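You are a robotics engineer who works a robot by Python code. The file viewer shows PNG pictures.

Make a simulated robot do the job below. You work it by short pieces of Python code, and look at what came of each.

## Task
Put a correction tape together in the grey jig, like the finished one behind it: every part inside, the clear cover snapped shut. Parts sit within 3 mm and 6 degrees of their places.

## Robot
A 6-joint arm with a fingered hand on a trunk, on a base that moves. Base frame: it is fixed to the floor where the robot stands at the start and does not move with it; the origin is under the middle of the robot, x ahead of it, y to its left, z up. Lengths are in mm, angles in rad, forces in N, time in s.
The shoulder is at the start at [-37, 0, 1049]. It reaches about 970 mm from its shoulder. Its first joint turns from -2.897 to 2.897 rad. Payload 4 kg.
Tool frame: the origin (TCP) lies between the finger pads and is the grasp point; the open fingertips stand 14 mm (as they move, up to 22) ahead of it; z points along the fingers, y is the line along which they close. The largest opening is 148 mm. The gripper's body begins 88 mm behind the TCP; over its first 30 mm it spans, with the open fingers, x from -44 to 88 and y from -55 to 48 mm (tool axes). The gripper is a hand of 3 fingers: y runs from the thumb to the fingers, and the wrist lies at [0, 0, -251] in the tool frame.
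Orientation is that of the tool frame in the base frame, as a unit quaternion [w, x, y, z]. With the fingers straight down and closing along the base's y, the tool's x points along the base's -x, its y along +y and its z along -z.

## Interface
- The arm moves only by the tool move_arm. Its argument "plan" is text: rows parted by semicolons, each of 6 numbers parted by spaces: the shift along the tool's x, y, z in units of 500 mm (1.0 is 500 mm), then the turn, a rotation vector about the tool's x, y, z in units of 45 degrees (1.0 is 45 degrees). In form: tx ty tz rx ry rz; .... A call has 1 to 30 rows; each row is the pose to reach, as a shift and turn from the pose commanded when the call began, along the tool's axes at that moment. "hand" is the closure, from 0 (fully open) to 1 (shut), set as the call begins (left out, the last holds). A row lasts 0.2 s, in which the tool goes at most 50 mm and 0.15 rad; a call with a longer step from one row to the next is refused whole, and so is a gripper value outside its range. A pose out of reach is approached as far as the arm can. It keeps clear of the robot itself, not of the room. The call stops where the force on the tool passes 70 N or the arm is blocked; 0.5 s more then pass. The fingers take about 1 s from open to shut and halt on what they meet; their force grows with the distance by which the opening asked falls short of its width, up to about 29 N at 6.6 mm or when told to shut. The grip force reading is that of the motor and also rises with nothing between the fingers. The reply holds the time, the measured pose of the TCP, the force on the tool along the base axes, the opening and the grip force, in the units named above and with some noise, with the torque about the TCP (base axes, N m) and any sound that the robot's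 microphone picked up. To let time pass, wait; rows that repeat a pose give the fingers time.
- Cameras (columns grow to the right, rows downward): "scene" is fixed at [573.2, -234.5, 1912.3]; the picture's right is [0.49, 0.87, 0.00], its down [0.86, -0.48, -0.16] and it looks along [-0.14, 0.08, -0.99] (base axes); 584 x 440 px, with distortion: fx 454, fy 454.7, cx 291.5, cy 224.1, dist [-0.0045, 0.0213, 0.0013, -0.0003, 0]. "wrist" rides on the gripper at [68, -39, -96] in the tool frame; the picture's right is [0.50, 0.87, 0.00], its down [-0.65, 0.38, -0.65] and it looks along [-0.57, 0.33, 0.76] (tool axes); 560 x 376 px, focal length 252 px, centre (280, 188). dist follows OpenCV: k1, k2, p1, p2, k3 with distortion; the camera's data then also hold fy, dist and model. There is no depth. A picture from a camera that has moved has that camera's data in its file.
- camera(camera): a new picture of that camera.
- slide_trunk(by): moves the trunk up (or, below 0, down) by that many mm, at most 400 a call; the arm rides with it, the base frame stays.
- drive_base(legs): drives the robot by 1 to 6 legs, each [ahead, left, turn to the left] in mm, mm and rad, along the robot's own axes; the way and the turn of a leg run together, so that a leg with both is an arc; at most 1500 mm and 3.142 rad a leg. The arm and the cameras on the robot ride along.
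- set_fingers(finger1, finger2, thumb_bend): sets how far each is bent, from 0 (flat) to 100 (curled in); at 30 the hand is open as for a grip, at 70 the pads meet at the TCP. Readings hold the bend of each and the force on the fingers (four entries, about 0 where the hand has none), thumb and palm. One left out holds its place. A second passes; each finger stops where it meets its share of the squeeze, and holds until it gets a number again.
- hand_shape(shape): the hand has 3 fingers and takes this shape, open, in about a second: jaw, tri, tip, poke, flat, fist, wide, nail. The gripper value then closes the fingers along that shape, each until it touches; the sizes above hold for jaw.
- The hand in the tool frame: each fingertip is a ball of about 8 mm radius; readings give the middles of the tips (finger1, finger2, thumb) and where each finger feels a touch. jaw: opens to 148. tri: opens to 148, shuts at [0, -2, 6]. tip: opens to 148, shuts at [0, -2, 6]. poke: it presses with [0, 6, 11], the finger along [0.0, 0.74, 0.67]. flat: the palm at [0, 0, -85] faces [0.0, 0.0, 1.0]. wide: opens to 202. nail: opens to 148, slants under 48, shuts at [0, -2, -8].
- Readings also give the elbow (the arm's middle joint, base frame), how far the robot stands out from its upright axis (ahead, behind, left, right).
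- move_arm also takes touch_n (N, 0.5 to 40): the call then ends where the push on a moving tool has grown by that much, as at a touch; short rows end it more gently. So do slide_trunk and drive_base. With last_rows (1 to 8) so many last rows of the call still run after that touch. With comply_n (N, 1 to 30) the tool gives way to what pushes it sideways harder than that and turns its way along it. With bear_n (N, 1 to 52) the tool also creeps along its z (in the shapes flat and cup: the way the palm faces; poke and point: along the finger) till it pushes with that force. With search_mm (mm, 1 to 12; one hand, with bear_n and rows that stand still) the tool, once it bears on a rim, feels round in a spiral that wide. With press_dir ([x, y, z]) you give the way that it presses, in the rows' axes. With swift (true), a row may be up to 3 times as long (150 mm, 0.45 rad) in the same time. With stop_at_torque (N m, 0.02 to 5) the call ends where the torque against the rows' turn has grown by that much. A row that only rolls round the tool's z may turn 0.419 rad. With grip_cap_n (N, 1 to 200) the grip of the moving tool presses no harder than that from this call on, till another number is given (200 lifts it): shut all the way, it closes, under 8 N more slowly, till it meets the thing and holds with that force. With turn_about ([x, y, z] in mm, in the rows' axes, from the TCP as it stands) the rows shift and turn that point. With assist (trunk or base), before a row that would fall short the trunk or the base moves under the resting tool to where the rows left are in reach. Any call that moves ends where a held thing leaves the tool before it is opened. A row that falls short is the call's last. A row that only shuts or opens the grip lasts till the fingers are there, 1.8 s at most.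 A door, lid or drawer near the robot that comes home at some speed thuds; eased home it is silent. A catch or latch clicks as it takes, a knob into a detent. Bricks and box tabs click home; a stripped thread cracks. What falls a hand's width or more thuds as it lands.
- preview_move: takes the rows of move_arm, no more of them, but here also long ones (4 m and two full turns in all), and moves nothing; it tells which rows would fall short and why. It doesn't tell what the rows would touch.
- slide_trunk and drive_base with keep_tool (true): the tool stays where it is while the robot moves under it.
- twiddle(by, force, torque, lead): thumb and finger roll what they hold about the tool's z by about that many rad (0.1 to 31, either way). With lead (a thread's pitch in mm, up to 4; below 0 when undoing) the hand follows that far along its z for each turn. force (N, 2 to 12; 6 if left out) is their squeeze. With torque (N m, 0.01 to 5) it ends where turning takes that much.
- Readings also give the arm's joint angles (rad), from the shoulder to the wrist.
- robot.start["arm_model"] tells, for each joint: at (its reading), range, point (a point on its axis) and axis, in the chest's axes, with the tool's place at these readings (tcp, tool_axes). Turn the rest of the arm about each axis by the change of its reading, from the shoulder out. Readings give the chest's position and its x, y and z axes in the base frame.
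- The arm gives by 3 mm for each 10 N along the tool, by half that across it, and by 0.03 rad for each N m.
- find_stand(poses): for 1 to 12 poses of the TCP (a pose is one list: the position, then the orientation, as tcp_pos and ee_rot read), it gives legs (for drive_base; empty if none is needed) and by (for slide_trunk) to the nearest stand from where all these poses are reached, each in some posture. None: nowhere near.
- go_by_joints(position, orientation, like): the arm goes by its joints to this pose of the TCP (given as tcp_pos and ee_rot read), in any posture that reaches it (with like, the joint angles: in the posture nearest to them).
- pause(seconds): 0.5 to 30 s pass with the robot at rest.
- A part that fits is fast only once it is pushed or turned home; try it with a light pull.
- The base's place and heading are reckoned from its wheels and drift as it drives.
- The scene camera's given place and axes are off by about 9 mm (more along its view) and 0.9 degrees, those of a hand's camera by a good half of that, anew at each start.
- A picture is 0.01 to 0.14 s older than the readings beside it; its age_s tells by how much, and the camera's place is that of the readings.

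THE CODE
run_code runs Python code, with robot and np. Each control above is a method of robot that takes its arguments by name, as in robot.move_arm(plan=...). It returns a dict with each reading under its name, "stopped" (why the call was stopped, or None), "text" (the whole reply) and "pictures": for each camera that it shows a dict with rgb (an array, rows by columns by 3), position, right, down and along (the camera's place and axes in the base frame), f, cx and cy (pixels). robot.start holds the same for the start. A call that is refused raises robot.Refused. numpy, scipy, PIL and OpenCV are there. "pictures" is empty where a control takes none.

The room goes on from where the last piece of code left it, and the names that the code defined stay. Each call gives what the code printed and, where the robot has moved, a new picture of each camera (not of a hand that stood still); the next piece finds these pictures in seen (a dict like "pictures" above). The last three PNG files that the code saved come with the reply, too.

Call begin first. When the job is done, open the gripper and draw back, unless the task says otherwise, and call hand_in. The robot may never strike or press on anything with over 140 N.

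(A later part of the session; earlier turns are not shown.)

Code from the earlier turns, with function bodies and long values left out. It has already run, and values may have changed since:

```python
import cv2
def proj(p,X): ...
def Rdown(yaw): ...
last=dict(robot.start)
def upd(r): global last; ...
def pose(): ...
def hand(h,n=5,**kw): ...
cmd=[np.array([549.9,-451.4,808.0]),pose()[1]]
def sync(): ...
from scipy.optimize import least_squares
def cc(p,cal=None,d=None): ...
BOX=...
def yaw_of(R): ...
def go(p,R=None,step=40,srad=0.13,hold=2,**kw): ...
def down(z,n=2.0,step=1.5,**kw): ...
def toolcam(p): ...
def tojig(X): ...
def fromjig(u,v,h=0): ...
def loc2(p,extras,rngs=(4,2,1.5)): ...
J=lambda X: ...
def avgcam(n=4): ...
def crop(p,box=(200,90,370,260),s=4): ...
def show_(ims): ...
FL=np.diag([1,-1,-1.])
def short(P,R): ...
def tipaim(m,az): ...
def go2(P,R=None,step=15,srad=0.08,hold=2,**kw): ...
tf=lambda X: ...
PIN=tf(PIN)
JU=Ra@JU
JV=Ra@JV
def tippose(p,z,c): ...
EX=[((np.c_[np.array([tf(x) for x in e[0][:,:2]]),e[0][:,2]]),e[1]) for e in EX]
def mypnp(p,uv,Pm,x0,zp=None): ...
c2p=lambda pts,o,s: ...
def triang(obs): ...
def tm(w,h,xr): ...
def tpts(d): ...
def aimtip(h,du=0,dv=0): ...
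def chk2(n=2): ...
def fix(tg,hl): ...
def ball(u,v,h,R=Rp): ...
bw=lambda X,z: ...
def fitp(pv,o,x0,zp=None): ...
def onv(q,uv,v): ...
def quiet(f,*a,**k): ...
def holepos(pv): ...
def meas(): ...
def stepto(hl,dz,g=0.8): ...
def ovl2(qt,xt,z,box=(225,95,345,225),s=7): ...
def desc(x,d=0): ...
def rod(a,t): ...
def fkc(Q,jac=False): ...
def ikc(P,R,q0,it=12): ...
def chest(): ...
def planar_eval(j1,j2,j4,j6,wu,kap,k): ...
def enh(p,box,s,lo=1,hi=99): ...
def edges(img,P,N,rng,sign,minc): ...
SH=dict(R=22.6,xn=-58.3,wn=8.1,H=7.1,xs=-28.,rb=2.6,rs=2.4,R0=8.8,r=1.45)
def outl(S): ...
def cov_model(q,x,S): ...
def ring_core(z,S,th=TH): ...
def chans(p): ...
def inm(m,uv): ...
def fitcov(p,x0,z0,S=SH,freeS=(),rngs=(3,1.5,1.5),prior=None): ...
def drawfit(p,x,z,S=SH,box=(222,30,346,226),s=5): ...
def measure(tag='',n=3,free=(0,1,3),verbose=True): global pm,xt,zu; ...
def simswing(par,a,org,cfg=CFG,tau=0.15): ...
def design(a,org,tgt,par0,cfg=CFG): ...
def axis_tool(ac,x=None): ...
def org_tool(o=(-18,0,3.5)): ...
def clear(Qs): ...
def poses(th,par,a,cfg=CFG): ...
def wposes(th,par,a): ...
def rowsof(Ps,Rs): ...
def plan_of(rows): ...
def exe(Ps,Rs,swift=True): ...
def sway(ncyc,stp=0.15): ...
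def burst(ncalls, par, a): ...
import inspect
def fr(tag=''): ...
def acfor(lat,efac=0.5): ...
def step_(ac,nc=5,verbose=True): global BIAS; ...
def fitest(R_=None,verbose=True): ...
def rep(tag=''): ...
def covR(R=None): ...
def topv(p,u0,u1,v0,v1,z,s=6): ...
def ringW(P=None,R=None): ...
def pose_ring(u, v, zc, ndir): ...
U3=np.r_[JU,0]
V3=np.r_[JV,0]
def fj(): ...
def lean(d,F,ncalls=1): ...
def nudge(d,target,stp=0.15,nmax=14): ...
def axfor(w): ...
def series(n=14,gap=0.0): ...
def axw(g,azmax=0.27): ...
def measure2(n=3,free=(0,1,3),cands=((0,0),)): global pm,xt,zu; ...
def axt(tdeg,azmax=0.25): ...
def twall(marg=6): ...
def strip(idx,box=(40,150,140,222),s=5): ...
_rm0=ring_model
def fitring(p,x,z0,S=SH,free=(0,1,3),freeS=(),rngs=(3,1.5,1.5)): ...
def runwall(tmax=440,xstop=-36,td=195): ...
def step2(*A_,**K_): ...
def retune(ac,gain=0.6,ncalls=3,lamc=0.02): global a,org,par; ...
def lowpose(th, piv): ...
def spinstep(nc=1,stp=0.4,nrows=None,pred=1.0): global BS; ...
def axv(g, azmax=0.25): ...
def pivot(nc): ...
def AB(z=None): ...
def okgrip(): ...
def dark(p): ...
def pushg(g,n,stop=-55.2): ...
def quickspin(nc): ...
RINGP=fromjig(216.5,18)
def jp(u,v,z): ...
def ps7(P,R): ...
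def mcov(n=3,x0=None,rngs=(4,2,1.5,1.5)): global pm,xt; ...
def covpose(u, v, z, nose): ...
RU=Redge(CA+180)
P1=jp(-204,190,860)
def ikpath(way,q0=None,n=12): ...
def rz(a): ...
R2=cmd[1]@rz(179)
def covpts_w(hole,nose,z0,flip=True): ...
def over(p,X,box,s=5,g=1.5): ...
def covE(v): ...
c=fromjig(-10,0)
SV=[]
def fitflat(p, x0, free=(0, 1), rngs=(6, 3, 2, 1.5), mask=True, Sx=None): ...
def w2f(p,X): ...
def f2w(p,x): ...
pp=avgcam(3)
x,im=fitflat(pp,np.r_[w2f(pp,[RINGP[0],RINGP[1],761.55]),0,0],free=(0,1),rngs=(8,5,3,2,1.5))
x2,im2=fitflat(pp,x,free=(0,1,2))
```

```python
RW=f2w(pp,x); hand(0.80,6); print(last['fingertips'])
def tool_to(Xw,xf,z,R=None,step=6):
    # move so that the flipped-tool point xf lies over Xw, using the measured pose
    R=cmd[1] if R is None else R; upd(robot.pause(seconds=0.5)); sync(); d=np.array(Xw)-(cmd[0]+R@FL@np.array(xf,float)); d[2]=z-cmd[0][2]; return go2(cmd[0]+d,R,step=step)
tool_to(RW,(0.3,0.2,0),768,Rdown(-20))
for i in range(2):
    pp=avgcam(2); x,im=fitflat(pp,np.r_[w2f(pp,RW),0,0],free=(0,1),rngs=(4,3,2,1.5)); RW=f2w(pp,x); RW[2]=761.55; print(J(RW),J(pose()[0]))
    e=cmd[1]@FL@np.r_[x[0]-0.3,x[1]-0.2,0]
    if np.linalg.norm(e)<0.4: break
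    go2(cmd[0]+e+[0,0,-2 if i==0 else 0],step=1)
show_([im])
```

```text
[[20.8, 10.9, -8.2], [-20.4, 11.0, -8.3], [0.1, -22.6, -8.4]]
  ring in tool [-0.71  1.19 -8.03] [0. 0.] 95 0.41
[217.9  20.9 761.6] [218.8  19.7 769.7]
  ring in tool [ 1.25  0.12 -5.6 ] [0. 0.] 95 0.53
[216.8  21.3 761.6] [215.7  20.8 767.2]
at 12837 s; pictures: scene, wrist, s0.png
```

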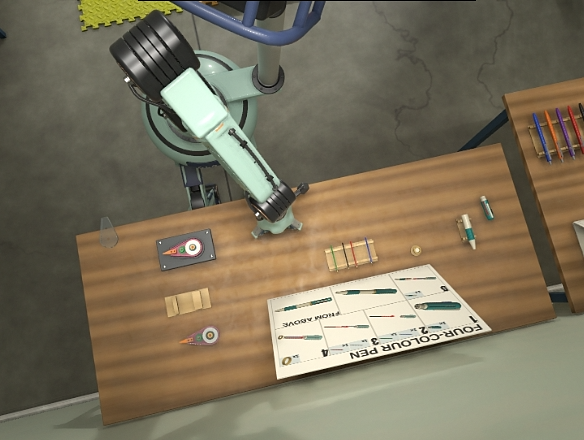

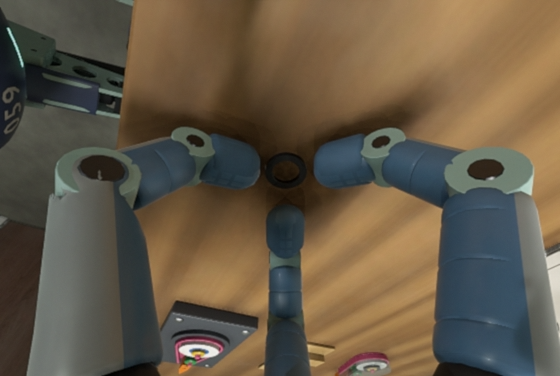

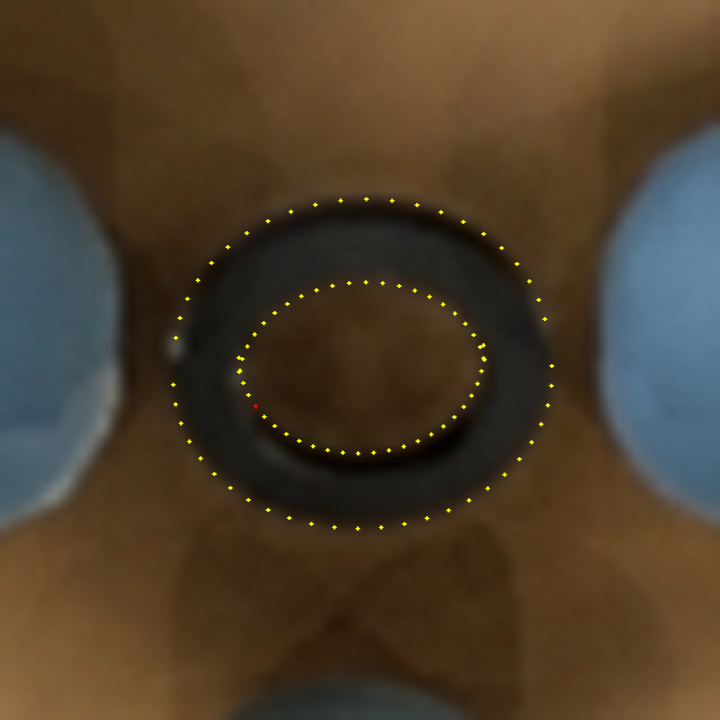

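```python
down(756,2.5,0.6); upd(robot.pause(seconds=0.5)); print(fj(),last['finger forces'])
pp=avgcam(2); x,im0=fitflat(pp,np.r_[0.3,0.2,1.0,0,0],free=(0,1),rngs=(4,3,2,1.5))
r=hand(1.0,10,grip_cap_n=4,bear_n=3); sync(); print(r['fingertips'],r['finger forces'],r['touch'] if 'touch' in r else '',r['tcp_pos'],r['gripper_force'],fj())
pp=avgcam(3); x,im=fitflat(pp,x,free=(0,1),rngs=(4,3,2,1.5)); show_([im0,im])
```

```text
down: [376.5, -173.0, 760.2] [0.2, 0.7, 0.3] stopped in row 16: the force on the tool changed by as much as was asked; the commanded pose now lies on the row's line, as far along as the tool got
[-0.23  0.16  0.68] [0.1, 0.6, 0.0, 0.1, 0.1, 0.1]
  ring in tool [-1.08 -0.77  1.  ] [0. 0.] 92 0.51
[[12.7, 6.8, -8.2], [-12.9, 6.5, -8.6], [-0.2, -16.0, -9.1]] [3.8, 3.6, 0.1, 0.1, 2.6, 0.1] [[8.8, 4.7, -1.9], [-8.3, 5.0, -2.2], [0.1, -10.6, -2.4]] [376.6, -173.0, 760.2] 3.8 [0.11 0.14 2.69]
  ring in tool [-0.01  0.73  1.  ] [0. 0.] 42 0.71
at 12845 s; pictures: scene, wrist, s1.png
```

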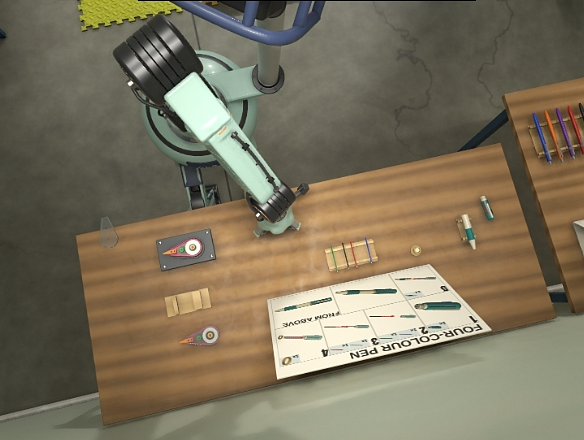

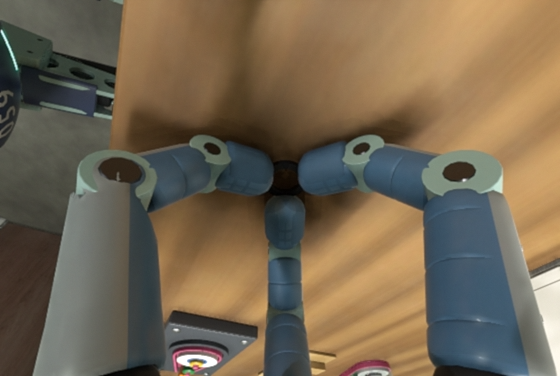

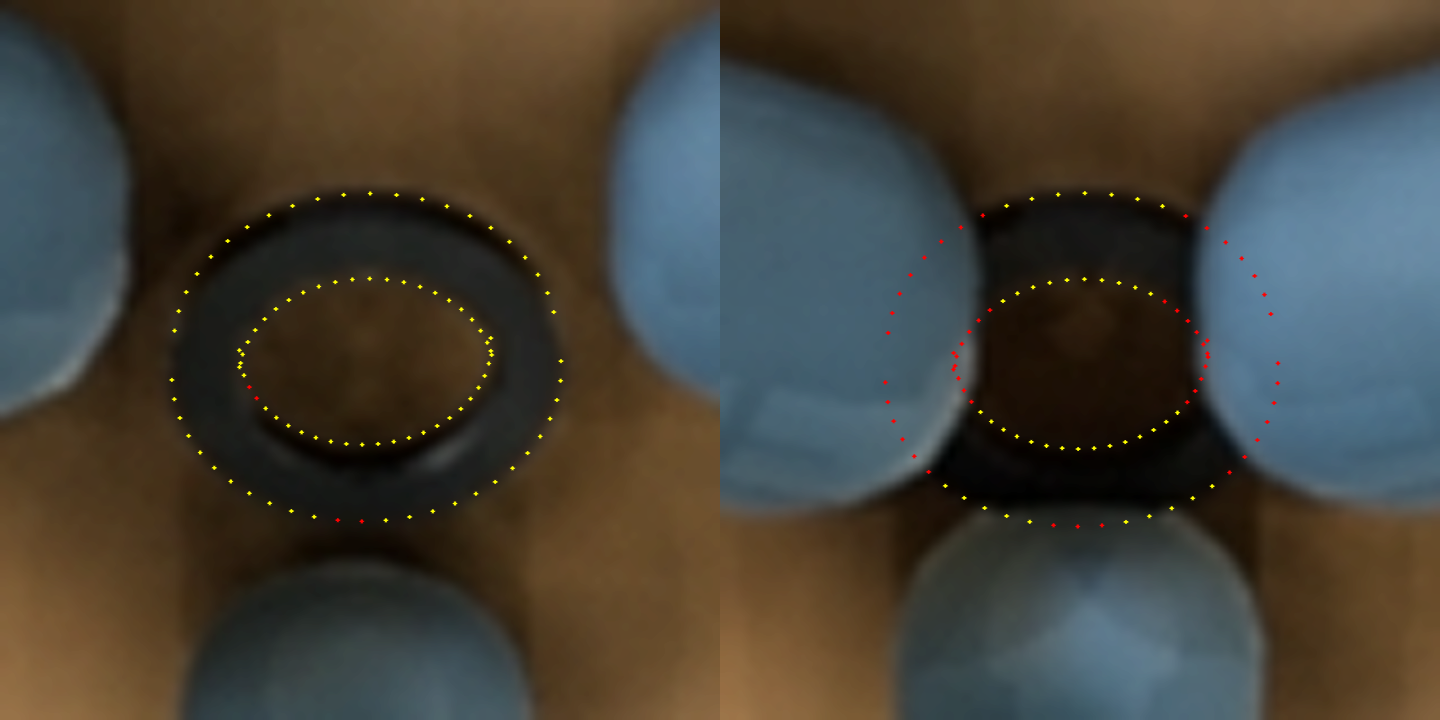

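```python
r=go2(cmd[0]+[0,0,8],step=8,soft=True); print(r['fingertips'],r['finger forces'],r.get('touch'),r['stopped'])
pp=avgcam(3); x,im=fitflat(pp,x,free=(0,1),rngs=(4,3,2,1.5)); show_([im])
```

```text
[[12.7, 6.8, -8.2], [-12.9, 6.5, -8.6], [-0.2, -16.0, -9.1]] [2.8, 2.8, 0.1, 0.0, 2.1, 0.0] [[8.7, 4.3, -2.2], [-7.9, 4.8, -2.2], [0.1, -11.5, -1.7]] None
  ring in tool [0.16 0.85 1.  ] [0. 0.] 42 0.8
at 12846 s; pictures: scene, wrist, s2.png
```

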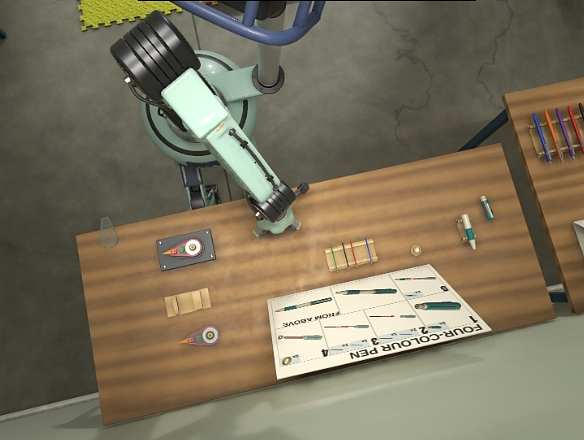

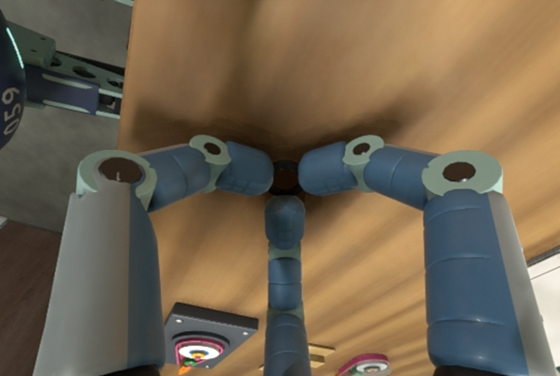

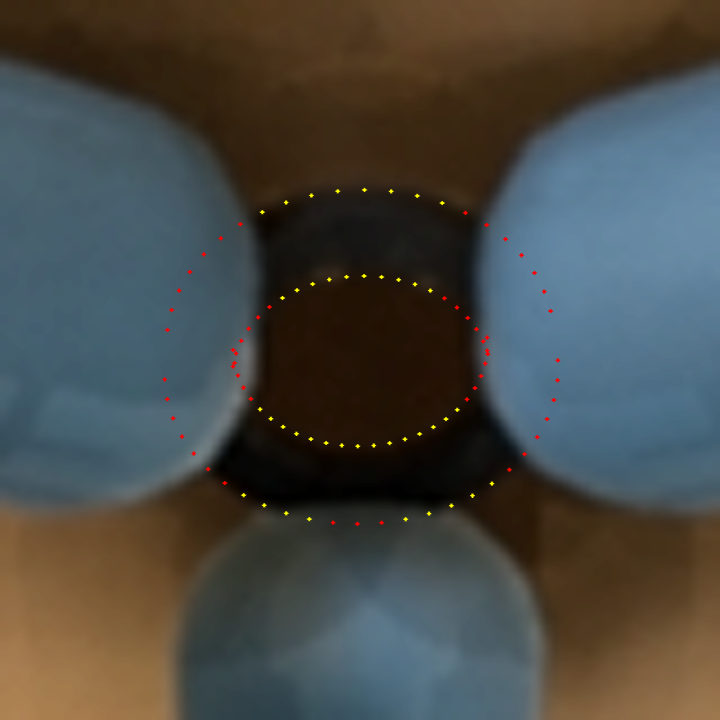

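```python
def fitdisc(ps,c0,r0,z,w,sg,far=True,rng=3):
    v=np.r_[c0,r0]; th=np.linspace(0,2*np.pi,49)[:-1]
    def pts(v,th): return np.c_[PIN+np.outer(v[0]+v[2]*np.cos(th),JU)+np.outer(v[1]+v[2]*np.sin(th),JV),np.full(len(th),z)]
    for rg in (rng,2,1.5):
        D=[]
        for p in ps:
            q=cc(p); uv=proj(q,pts(v,th)); n=proj(q,pts(v+[0,0,.1],th))-uv; n/=np.linalg.norm(n,axis=1)[:,None]
            ch=sg*(p['rgbf']@np.array(w,float))/60.; E,ok=edges(ch,uv,n,rg,1,0.06); C=J(q['position'])[:2]
            if far: ok&=(np.c_[np.cos(th),np.sin(th)]@(C/np.linalg.norm(C)))<0.1
            D.append((q,E,n,ok))
        s=least_squares(lambda v:np.concatenate([((proj(q,pts(v,th))-E)*n).sum(1)[ok] for q,E,n,ok in D])/0.2,v,loss='soft_l1'); v=s.x
    print(v.round(2),[int(d[3].sum()) for d in D],round(float(np.sqrt(np.mean(s.fun**2))*0.2),2)); return v
HUB=fitdisc(SV,(0,0.3),6.4,783.5,(1,0,-1),-1); SPL=fitdisc(SV,(0,0.3),18.7,781.1,(0,1,0),-1); PINB=fitdisc(SV,(0,0.3),2.4,785.7,(0,1,-1),1)
upd(robot.pause(seconds=0.5)); sync(); go2([cmd[0][0],cmd[0][1],794],step=6,soft=True); print(last['finger forces'])
P=jp(HUB[0],HUB[1],794)-Rdown(-20)@FL@np.r_[x[0],x[1],0]; go2(P,Rdown(-20),step=9,soft=True); print(last['finger forces'],last['stopped'])
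pp=avgcam(3); loc2(pp,EX); x,im=fitflat(pp,x,free=(0,1),rngs=(3,2,1.5)); print(J(f2w(pp,x))); show_([im])
```

```text
[ 0.35 -0.09  6.45] [26, 26, 26] 0.18
[ 0.23 -0.38 18.86] [26, 26, 26] 0.17
[ 0.4  -0.    2.67] [26, 26, 26] 0.12
[2.6, 2.9, 0.1, 0.0, 2.3, 0.0]
[2.2, 2.4, 0.1, 0.1, 2.5, 0.0] None
  loc2 d [ 0.67 -0.75 -0.7 ] n [25, 43, 54, 23] [71, 28] med 0.09 sd [0.22 0.13 0.16]
  ring in tool [0.27 1.15 1.  ] [0. 0.] 25 0.75
[ -0.6  -0.1 795.4]
at 12854 s; pictures: scene, wrist, s3.png
```

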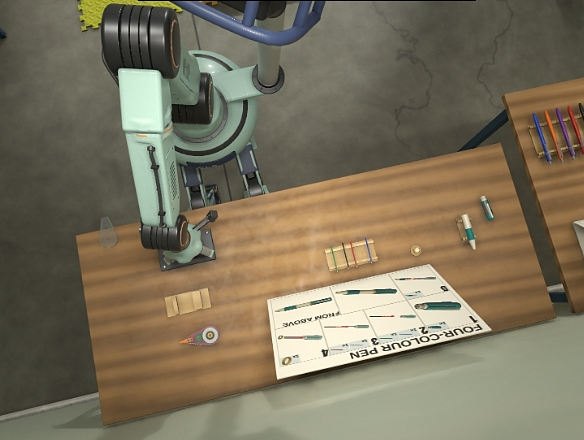

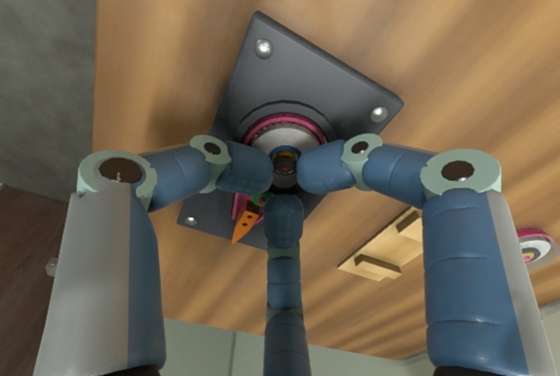

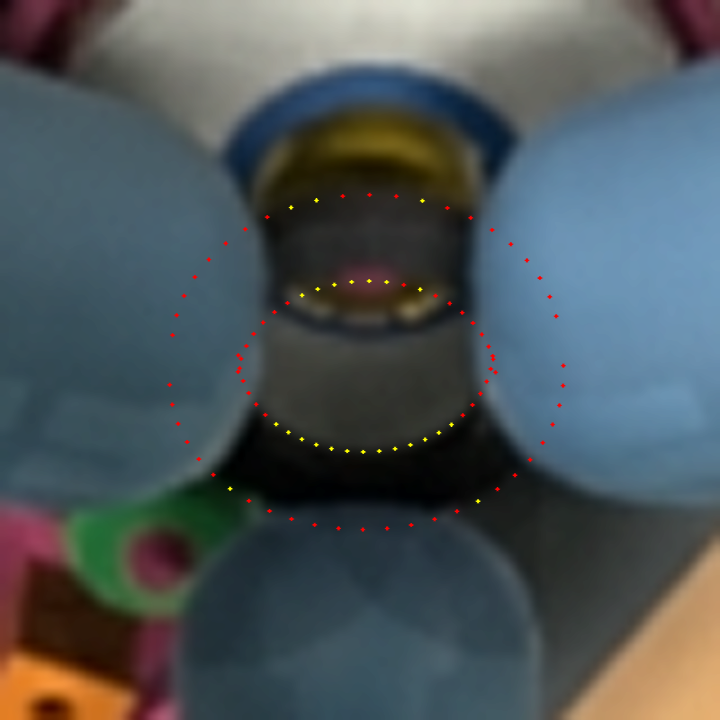

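```python
XH=np.array([0.2,0.9,0.9])
def ringpos(n=3):
    p=avgcam(n); quiet(loc2,p,EX); Jr=J(f2w(p,XH)); Jr=tojig(f2w(p,XH))+[0,0,BOX[5]]; print('  ring at',Jr.round(2),'d',p['d'][:3].round(2),'F',fj(),last['finger forces']); return p,Jr
def rview(p):
    q=cc(p); th=np.linspace(0,2*np.pi,41); box=(255,135,315,205); s=13; im=np.clip(crop(p,box,s)*2.3,0,255).astype(np.uint8)
    Hh=np.c_[PIN+np.outer(HUB[0]+HUB[2]*np.cos(th),JU)+np.outer(HUB[1]+HUB[2]*np.sin(th),JV),np.full(41,783.5)]
    for U in (proj(q,Hh)-box[:2]+.5)*s: cv2.circle(im,(int(U[0]*16),int(U[1]*16)),24,(0,255,255),-1,cv2.LINE_AA,4)
    for dz,col in ((1.2,(255,0,0)),(-1.2,(0,255,0))):
        for U in (proj(toolcam(p),XH+np.c_[6.85*np.cos(th),6.85*np.sin(th),np.full(41,dz)])-box[:2]+.5)*s: cv2.circle(im,(int(U[0]*16),int(U[1]*16)),20,col,-1,cv2.LINE_AA,4)
    return im
def stepj(Jr,tgt,g=0.8,step=2.0,**kw):
    e=(np.array(tgt)-Jr); return go2(cmd[0]+g*(e[0]*U3+e[1]*V3)+[0,0,e[2]],step=step,hold=3,soft=True,**kw)
pp,Jr=ringpos(); ims=[]
for zt in (789.5,787.0,785.6):
    stepj(Jr,(HUB[0],HUB[1],zt)); pp,Jr=ringpos(); ims.append(rview(pp))
show_(ims[-2:])
```

```text
ring at [ -0.66  -0.4  795.29] d [ 0.59 -0.76 -0.69] F [ 0.02  0.33 -0.19] [2.7, 2.8, 0.1, 0.0, 2.5, 0.0]
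  ring at [ -0.91   0.48 789.92] d [ 0.58 -0.26 -0.52] F [ 0.41  0.03 -0.13] [2.3, 2.7, 0.1, 0.0, 2.3, 0.0]
  ring at [ -0.18  -0.76 786.92] d [-0.24 -0.69  0.72] F [ 0.48  0.32 -0.2 ] [1.3, 1.9, 0.0, 0.0, 1.9, 0.0]
  ring at [  1.01   0.01 785.91] d [ 0.64 -0.8   0.29] F [-0.18 -0.24  0.06] [2.1, 1.3, 0.0, 0.0, 1.7, 0.0]
at 12860 s; pictures: scene, wrist, s4.png
```

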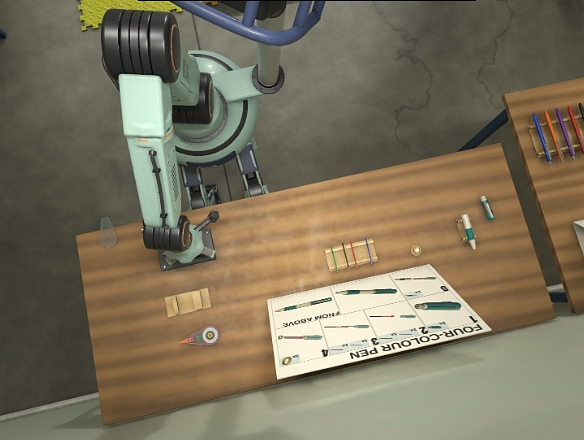

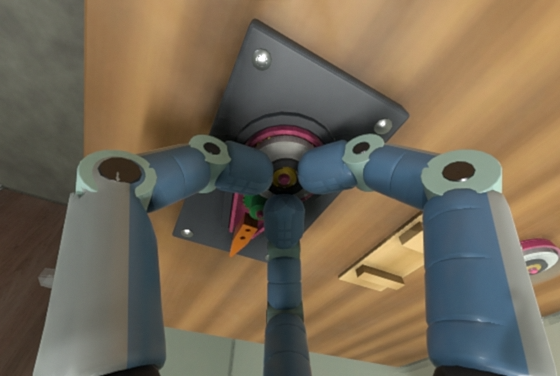

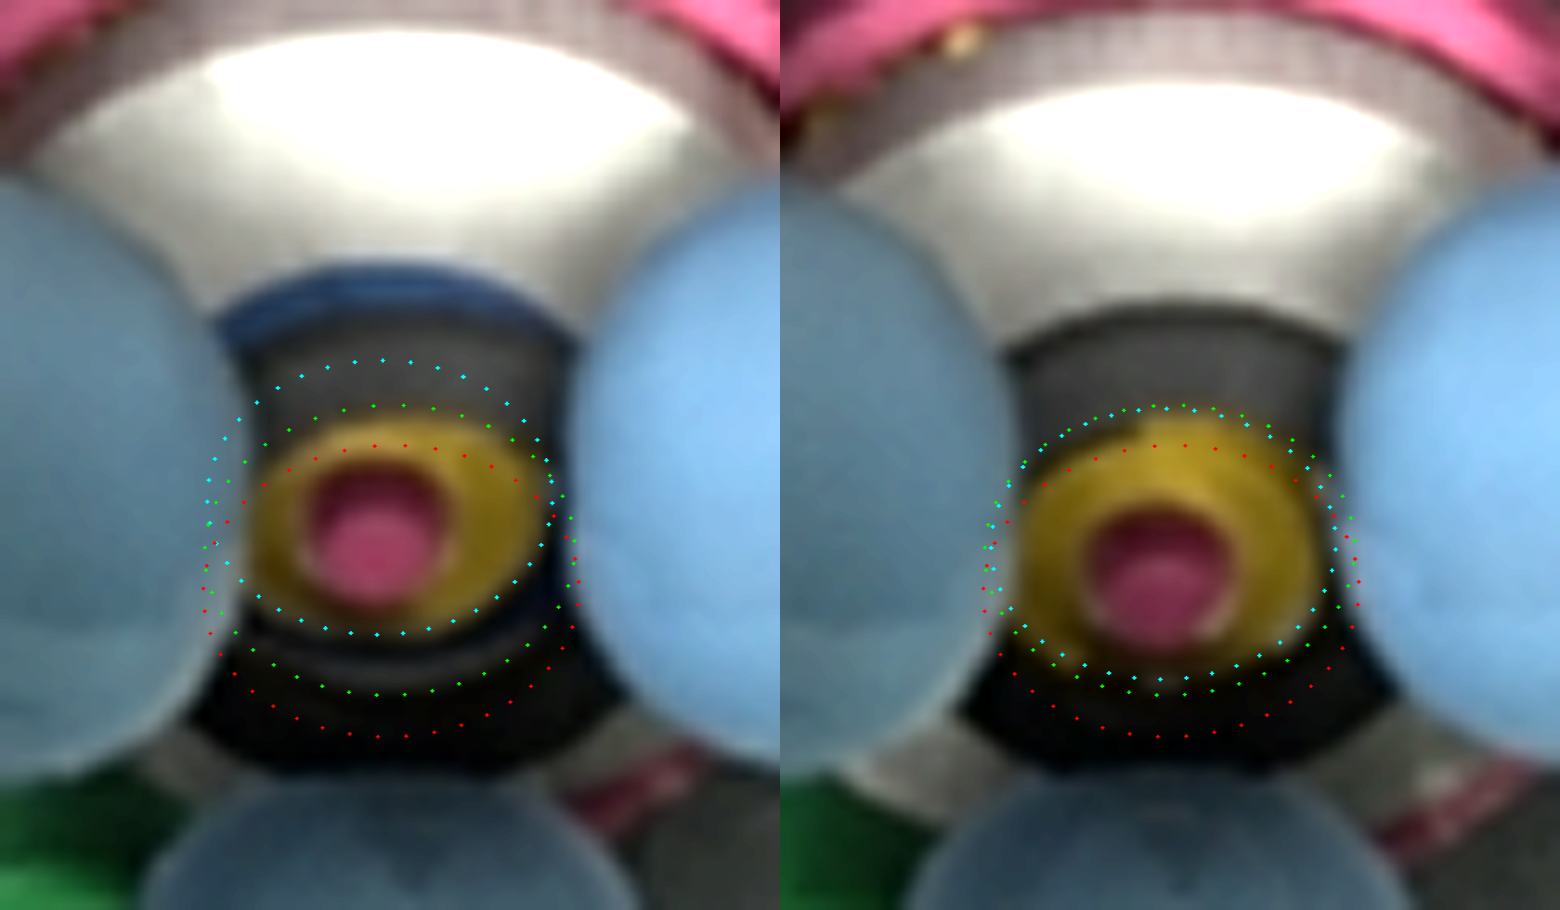

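```python
print(last['fingertips'],last.get('touch'),last['finger forces']); 
T_=[]
for i in range(4): upd(robot.pause(seconds=0.5)); T_.append(last['touch'])
print(np.mean(T_,0).round(1),fj()); p2,Jr=ringpos(4); show_([ims[0],rview(p2)])
```

```text
[[14.3, 7.0, -8.0], [-13.9, 7.1, -8.9], [-0.5, -15.8, -9.3]] [[8.8, 5.0, -0.6], [-8.6, 4.1, -1.8], [1.0, -9.9, -1.7]] [2.1, 1.3, 0.0, 0.0, 1.7, 0.0]
[[  9.    4.9  -1. ]
 [ -8.2   3.8  -2.3]
 [  1.  -11.1  -1.8]] [ 0.14  0.04 -0.22]
  ring at [  1.01  -0.   785.93] d [ 0.64 -0.8   0.3 ] F [-0.2   0.1   0.25] [1.9, 1.3, 0.0, 0.0, 1.9, 0.0]
at 12862 s; pictures: scene, wrist, s5.png
```

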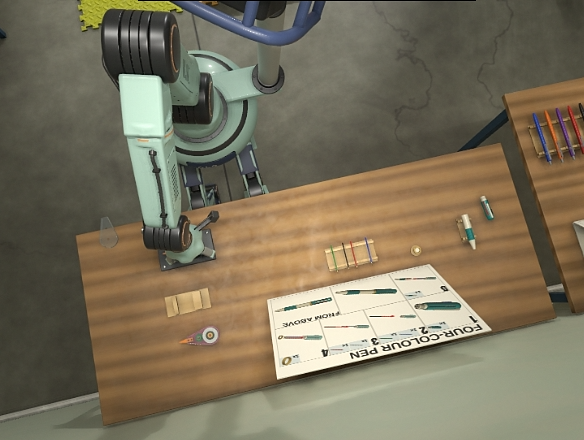

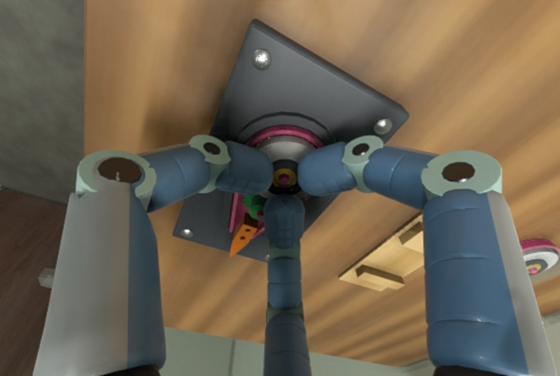

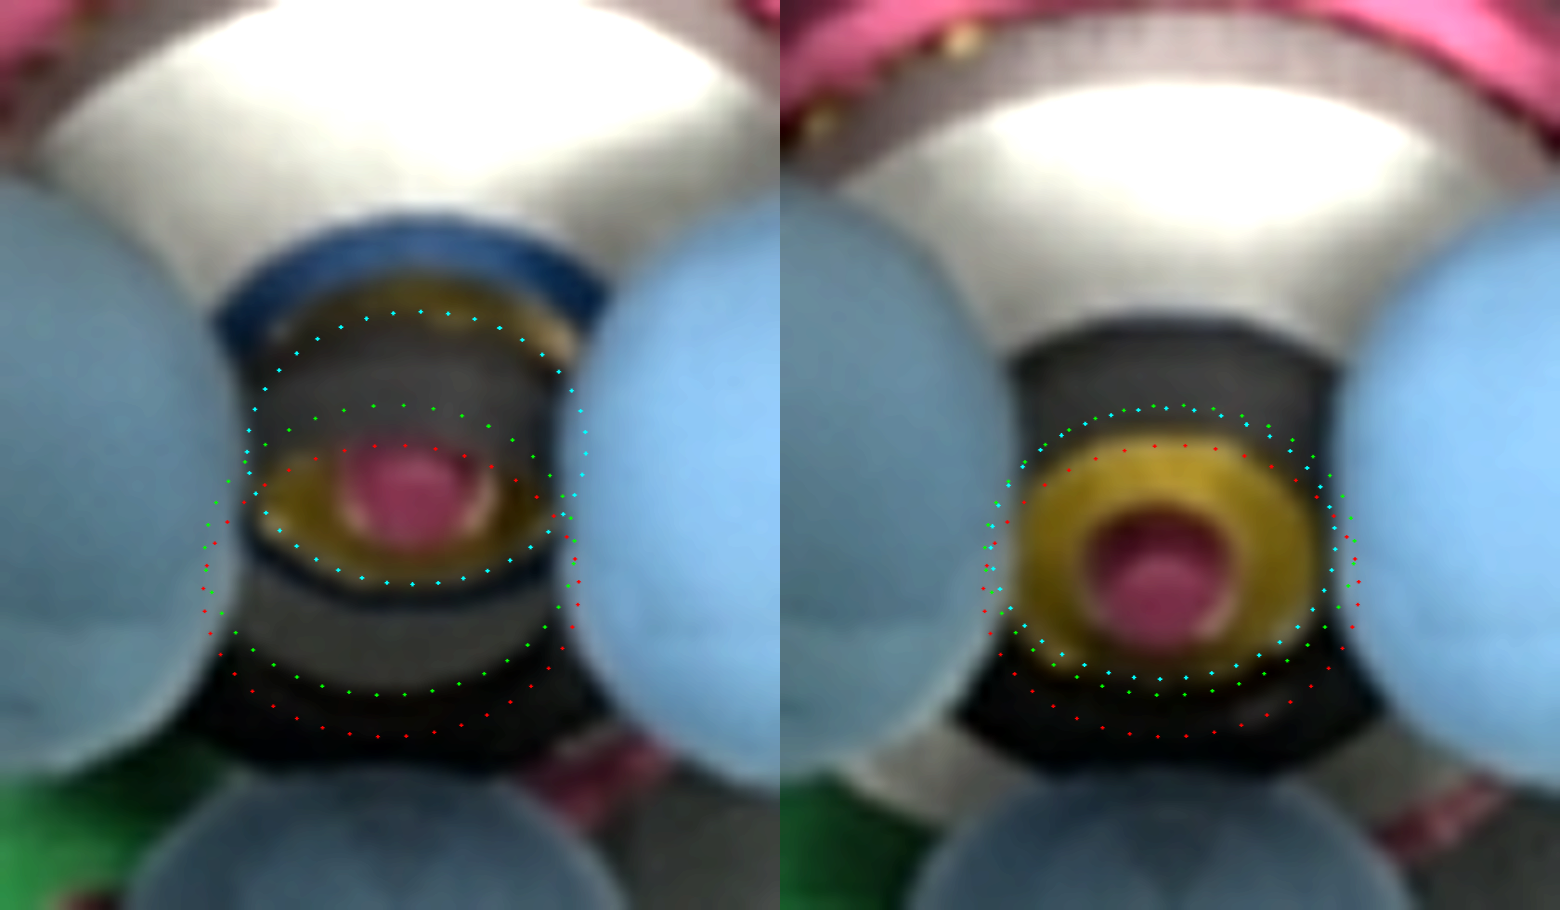

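```python
ims=[]
stepj(Jr,(HUB[0],HUB[1],785.3),g=0.6); pp,Jr=ringpos(2); ims.append(rview(pp)); print(last.get('touch'))
if np.hypot(*(Jr[:2]-HUB[:2]))<0.55 and min(last['finger forces'][i] for i in (0,1,4))>0.5:
    stepj(Jr,(HUB[0],HUB[1],783.9),g=0.5); pp,Jr=ringpos(2); ims.append(rview(pp)); print(last.get('touch'))
show_(ims)
```

```text
ring at [  0.59   0.09 785.03] d [ 0.61 -0.02  0.8 ] F [-1.05  0.18  0.61] [0.0, 1.6, 0.0, 0.1, 0.8, 0.1]
[None, [-6.8, 4.6, -1.7], [0.5, -9.4, -1.3]]
at 12865 s; pictures: scene, wrist, s6.png
```

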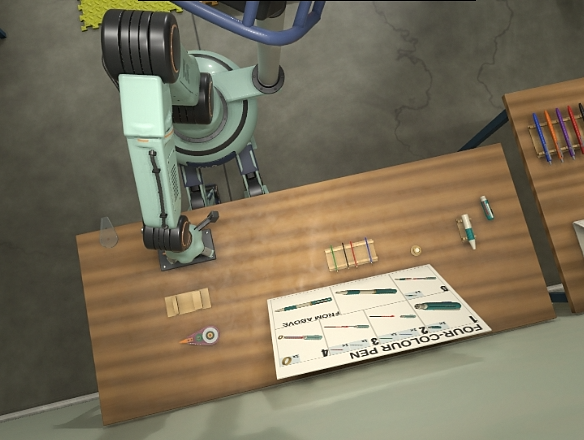

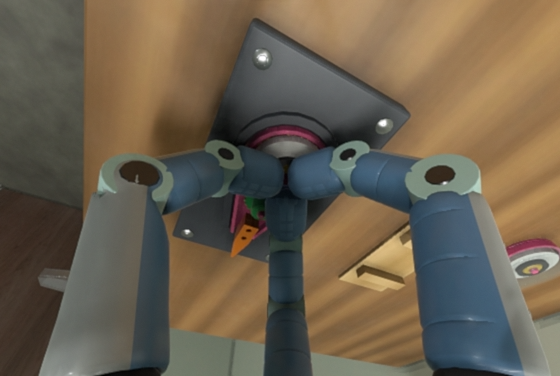

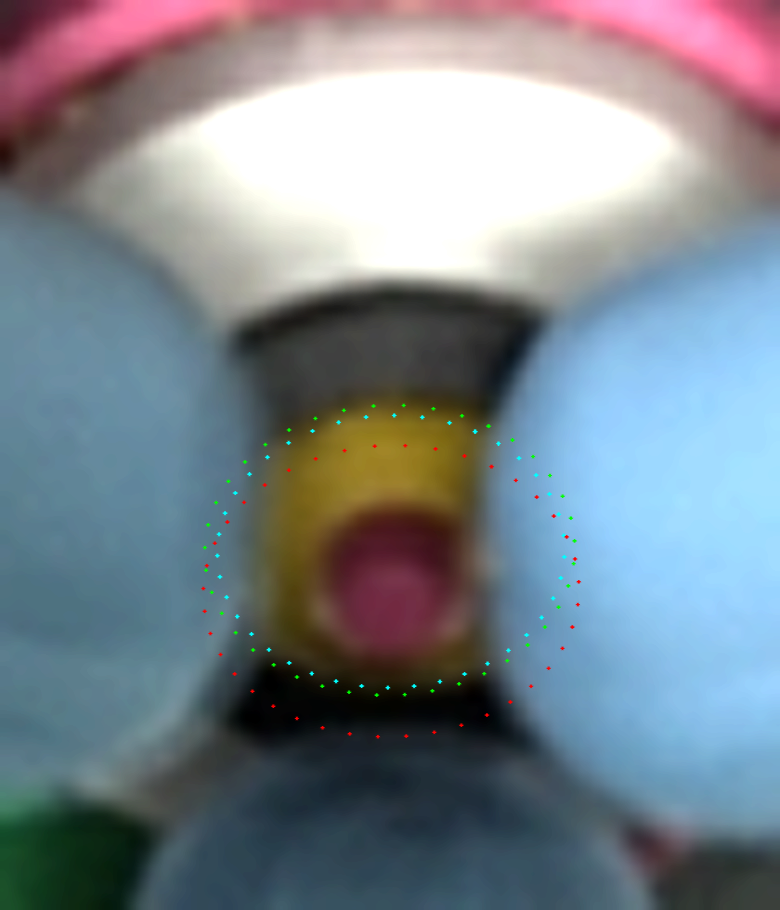

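```python
import inspect
r=robot.pause(seconds=0.5); upd(r); print(r['text'])
```

```text
time_s: 12865.7
tcp_pos: [332.1, -387.4, 784.4]
ee_rot: [0.001, 0.821, 0.571, -0.003]
ft_force: [0.6, 0.5, 3.5]
mean force: [-0.15, -0.02, 1.16]
torque: [-0.03, 0.0, 0.0]
gripper_width: 1.2
gripper_force: 2.9
shape: nail
bend: [74.0, 74.0, 63.0]
finger forces: [1.1, 1.3, 0.1, 0.0, 1.1, 0.0]
fingertips: [[7.0, 4.1, -9.3], [-6.7, 3.9, -8.4], [0.1, -7.1, -8.8]]
touch: [[1.3, 2.7, -3.7], [-2.4, 2.8, -2.6], [-0.3, -2.4, -4.2]]
joint angles: [0.26, -0.08, 0.0, 2.332, 0.084, 0.67, -0.255]
elbow: [132.9, -245.2, 1281.7]
trunk travel left (down, up): [-72.0, 245.0]
robot x, y, heading: [72.4, -227.1, -0.291]
stands out: [356.0, 316.0, 356.0, 260.0]
chest position: [16.8, -209.2, 925.0]
chest axes: [[0.933, -0.2784, -0.2279], [0.2859, 0.9583, 0.0], [0.2184, -0.0652, 0.9737]]
stops so far: 1, the hardest at 78 N
at 12866 s; pictures: scene, wrist
```

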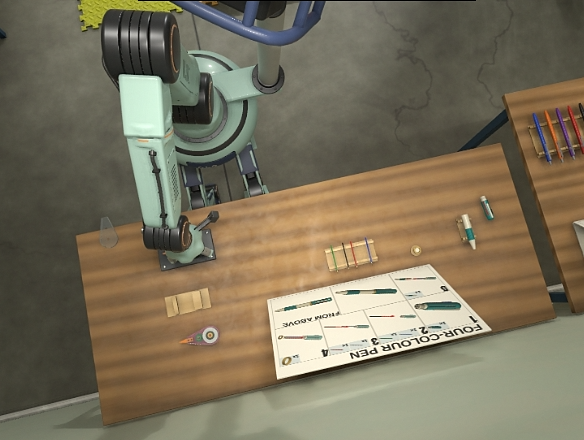

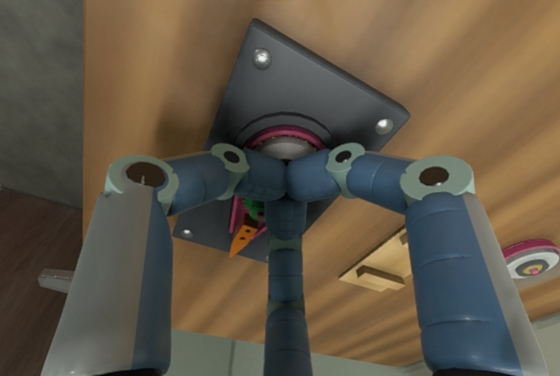

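```python
sync()
p0=cmd[0].copy()
go2(p0+[0,0,2],step=0.5,hold=3); print(last['tcp_pos'],last['mean force'],last['finger forces'])
hand(0.85,5); print(last['tcp_pos'],last['mean force'],last['finger forces'],last['fingertips'])
go2(p0+[0,0,20],step=2,hold=3); print(last['tcp_pos'],last['mean force'],last['finger forces'])
hand(0.3,6)
p=avgcam(3); show_([crop(p,(180,70,390,270),5)])
```

```text
[332.8, -386.1, 784.7] [-0.25, -0.01, -0.28] [0.0, 0.0, 0.1, 0.1, 0.0, 0.0]
[332.8, -386.1, 784.7] [0.04, -0.19, -0.22] [0.0, 0.1, 0.0, 0.0, 0.0, 0.0] [[16.0, 9.2, -7.7], [-16.0, 10.2, -7.9], [-0.2, -18.8, -7.8]]
[333.4, -386.8, 804.3] [0.28, -0.69, 0.11] [0.0, 0.0, 0.0, 0.0, 0.0, 0.0]
at 12874 s; pictures: scene, wrist, s0.png
```

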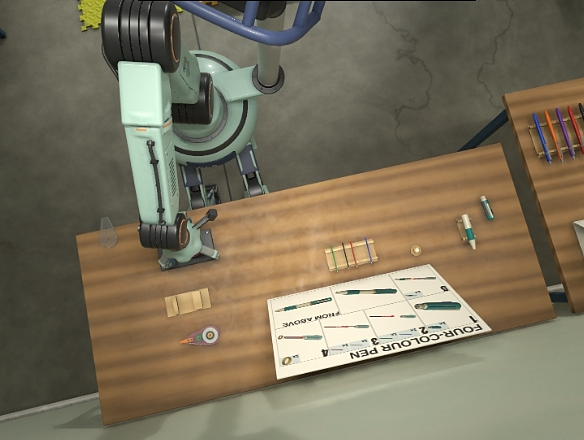

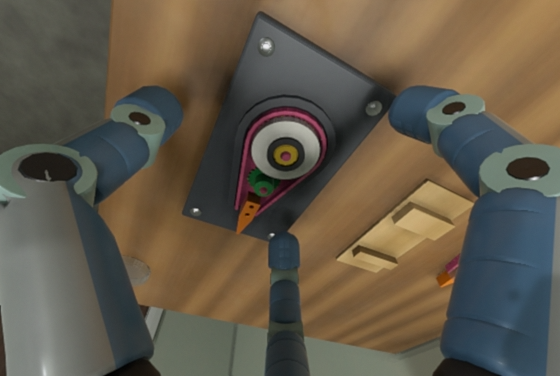

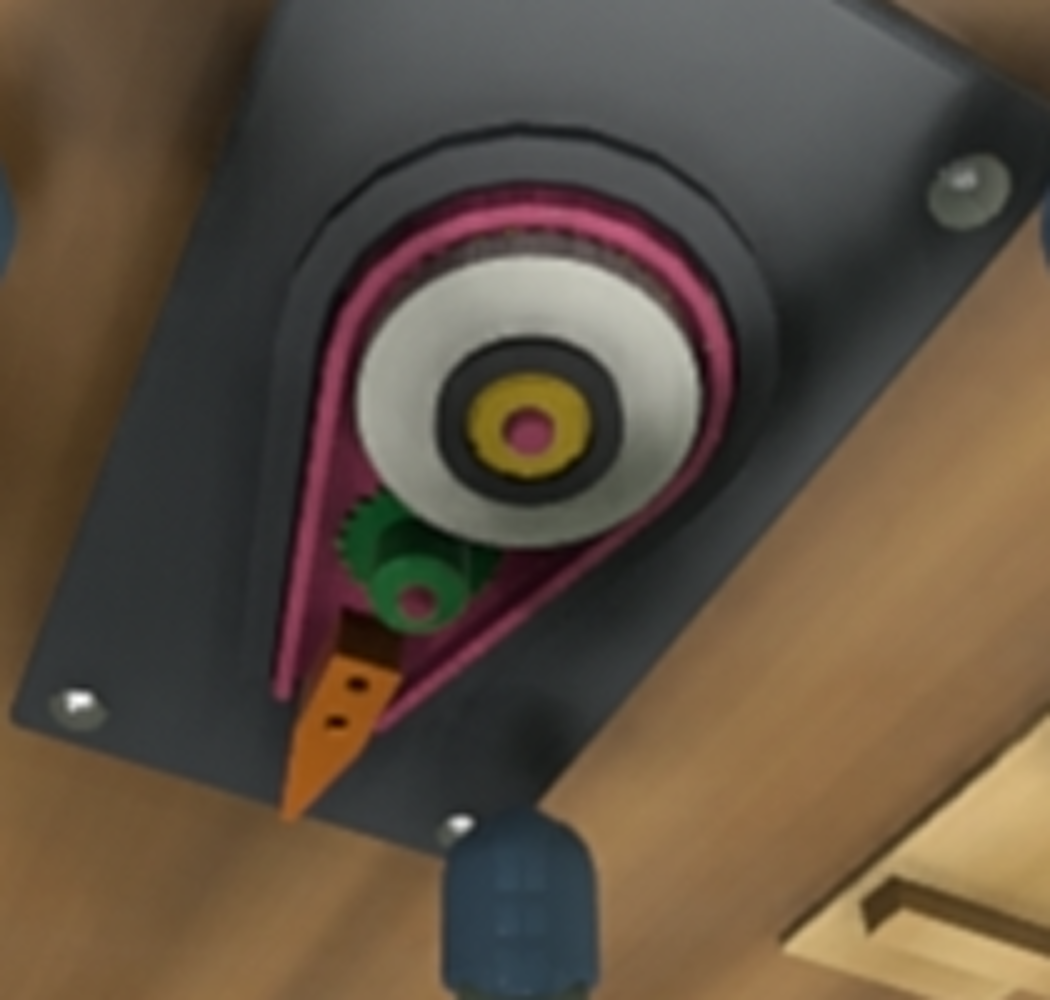

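```python
SV2=[]
hand(0.0,5)
c=fromjig(-12,0)
ims=[]
for y in (-20,-107,70):
    if y==70: go([c[0],c[1],812],-20)
    go([c[0],c[1],812],y); go([c[0],c[1],803],y); p=avgcam(4); q=loc2(p,EX); SV2.append(p)
    uv=proj(q,jp(-15,0,780))[0]; b=(int(uv[0]-65),int(uv[1]-65),int(uv[0]+65),int(uv[1]+65))
    ims.append(np.clip(crop(p,b,5)*1.3,0,255).astype(np.uint8))
    go([c[0],c[1],812],y)
show_(ims)
print(last['joint angles'])
```

```text
loc2 d [0.44 0.18 0.19] n [30, 71, 39, 67] [163, 35] med 0.07 sd [0.11 0.12 0.11]
  loc2 d [-0.06 -0.12 -0.1 ] n [65, 48, 74, 36] [164, 3] med 0.09 sd [0.09 0.12 0.08]
  loc2 d [ 1.67 -0.05  0.5 ] n [69, 39, 75, 37] [168, 23] med 0.11 sd [0.14 0.12 0.1 ]
[0.314, -0.131, 0.0, 2.299, 0.11, 0.756, -1.895]
at 12891 s; pictures: scene, wrist, s1.png
```

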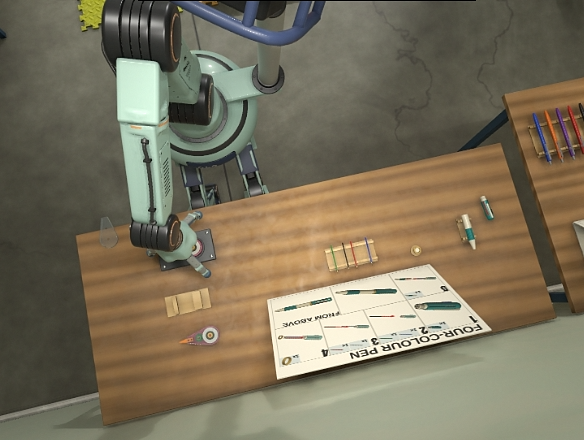

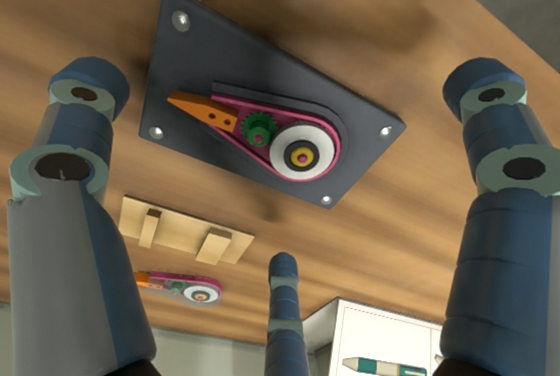

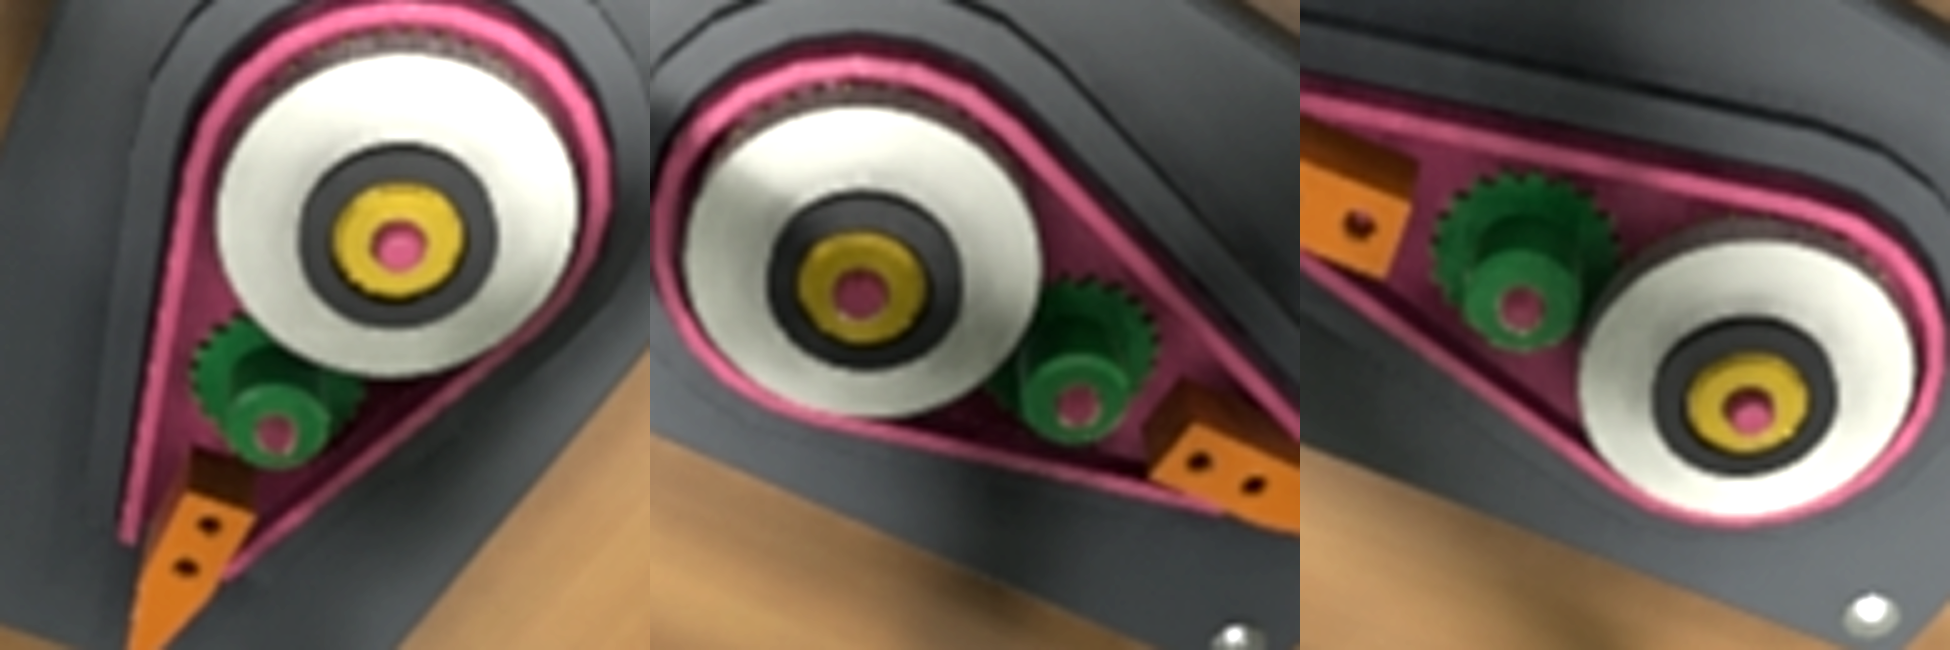

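```python
def circ(c,r,z,n=36):
    t=np.linspace(0,2*np.pi,n+1)[:-1]; return np.array([jp(c[0]+r*np.cos(a),c[1]+r*np.sin(a),z) for a in t])
# ring silhouette fit: u,v,z0,tilt u,tilt v
th=np.linspace(0,2*np.pi,73)[:-1]
def ringsil(v,q,Ro=10.35,h=2.5):
    C=J(q['position'])[:2]-v[:2]; C/=np.linalg.norm(C); d=np.c_[np.cos(th),np.sin(th)]
    near=(d@C)>0
    z=v[2]+Ro*(d@v[3:5])+np.where(near,0,h)
    return np.array([jp(v[0]+Ro*a,v[1]+Ro*b,zz) for (a,b),zz in zip(d,z)]),np.abs(d@C)>0.25
v=np.array([0.35,-0.1,781.1,0,0])
for rg in (3,2,1.5):
    D=[]
    for p in SV2:
        q=cc(p); X,use=ringsil(v,q); uv=proj(q,X); n=proj(q,ringsil(v,q,10.45)[0])-uv; n/=np.linalg.norm(n,axis=1)[:,None]
        ch=p['rgbf'].mean(2)/100.; E,ok=edges(ch,uv,n,rg,1,0.06); D.append((q,E,n,ok&use))
    s=least_squares(lambda v:np.concatenate([((proj(q,ringsil(v,q)[0])-E)*n).sum(1)[ok] for q,E,n,ok in D])/0.2,v,loss='soft_l1'); v=s.x
print('ring',v.round(3),[int(d[3].sum()) for d in D],np.sqrt(np.mean(s.fun**2))*.2)
for z in (785.2,785.7,786.2):
    print(z); fitdisc(SV2,(0.4,0),2.67,z,(0,1,-1),1); fitdisc(SV2,(-27.3,-0.3),2.1,z,(-1,1,0),1)
ims=[]
for p in SV2:
    q=cc(p); uv=proj(q,jp(-12,0,783))[0]; b=np.array((int(uv[0]-45),int(uv[1]-45),int(uv[0]+45),int(uv[1]+45)))
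    X=np.vstack([ringsil(v,q)[0][::2],circ((0.4,0),2.67,785.7,12),circ((-27.3,-.3),2.1,785.7,12)])
    ims.append(over(q,X,b,7,1.2))
show_(ims)
```

```text
ring [ -0.19  -0.36 781.63  -0.     0.  ] [62, 60, 60] 0.11289185871047235
785.2
[ 0.27 -0.11  2.88] [26, 26, 25] 0.26
[-27.73   0.05   2.42] [26, 26, 25] 0.19
785.7
[ 0.3  -0.09  2.71] [26, 26, 25] 0.15
[-27.64   0.09   2.24] [26, 26, 25] 0.11
786.2
[ 0.32 -0.07  2.49] [26, 26, 25] 0.2
[-27.54   0.11   2.04] [26, 26, 25] 0.23
at 12891 s; pictures: s2.png
```

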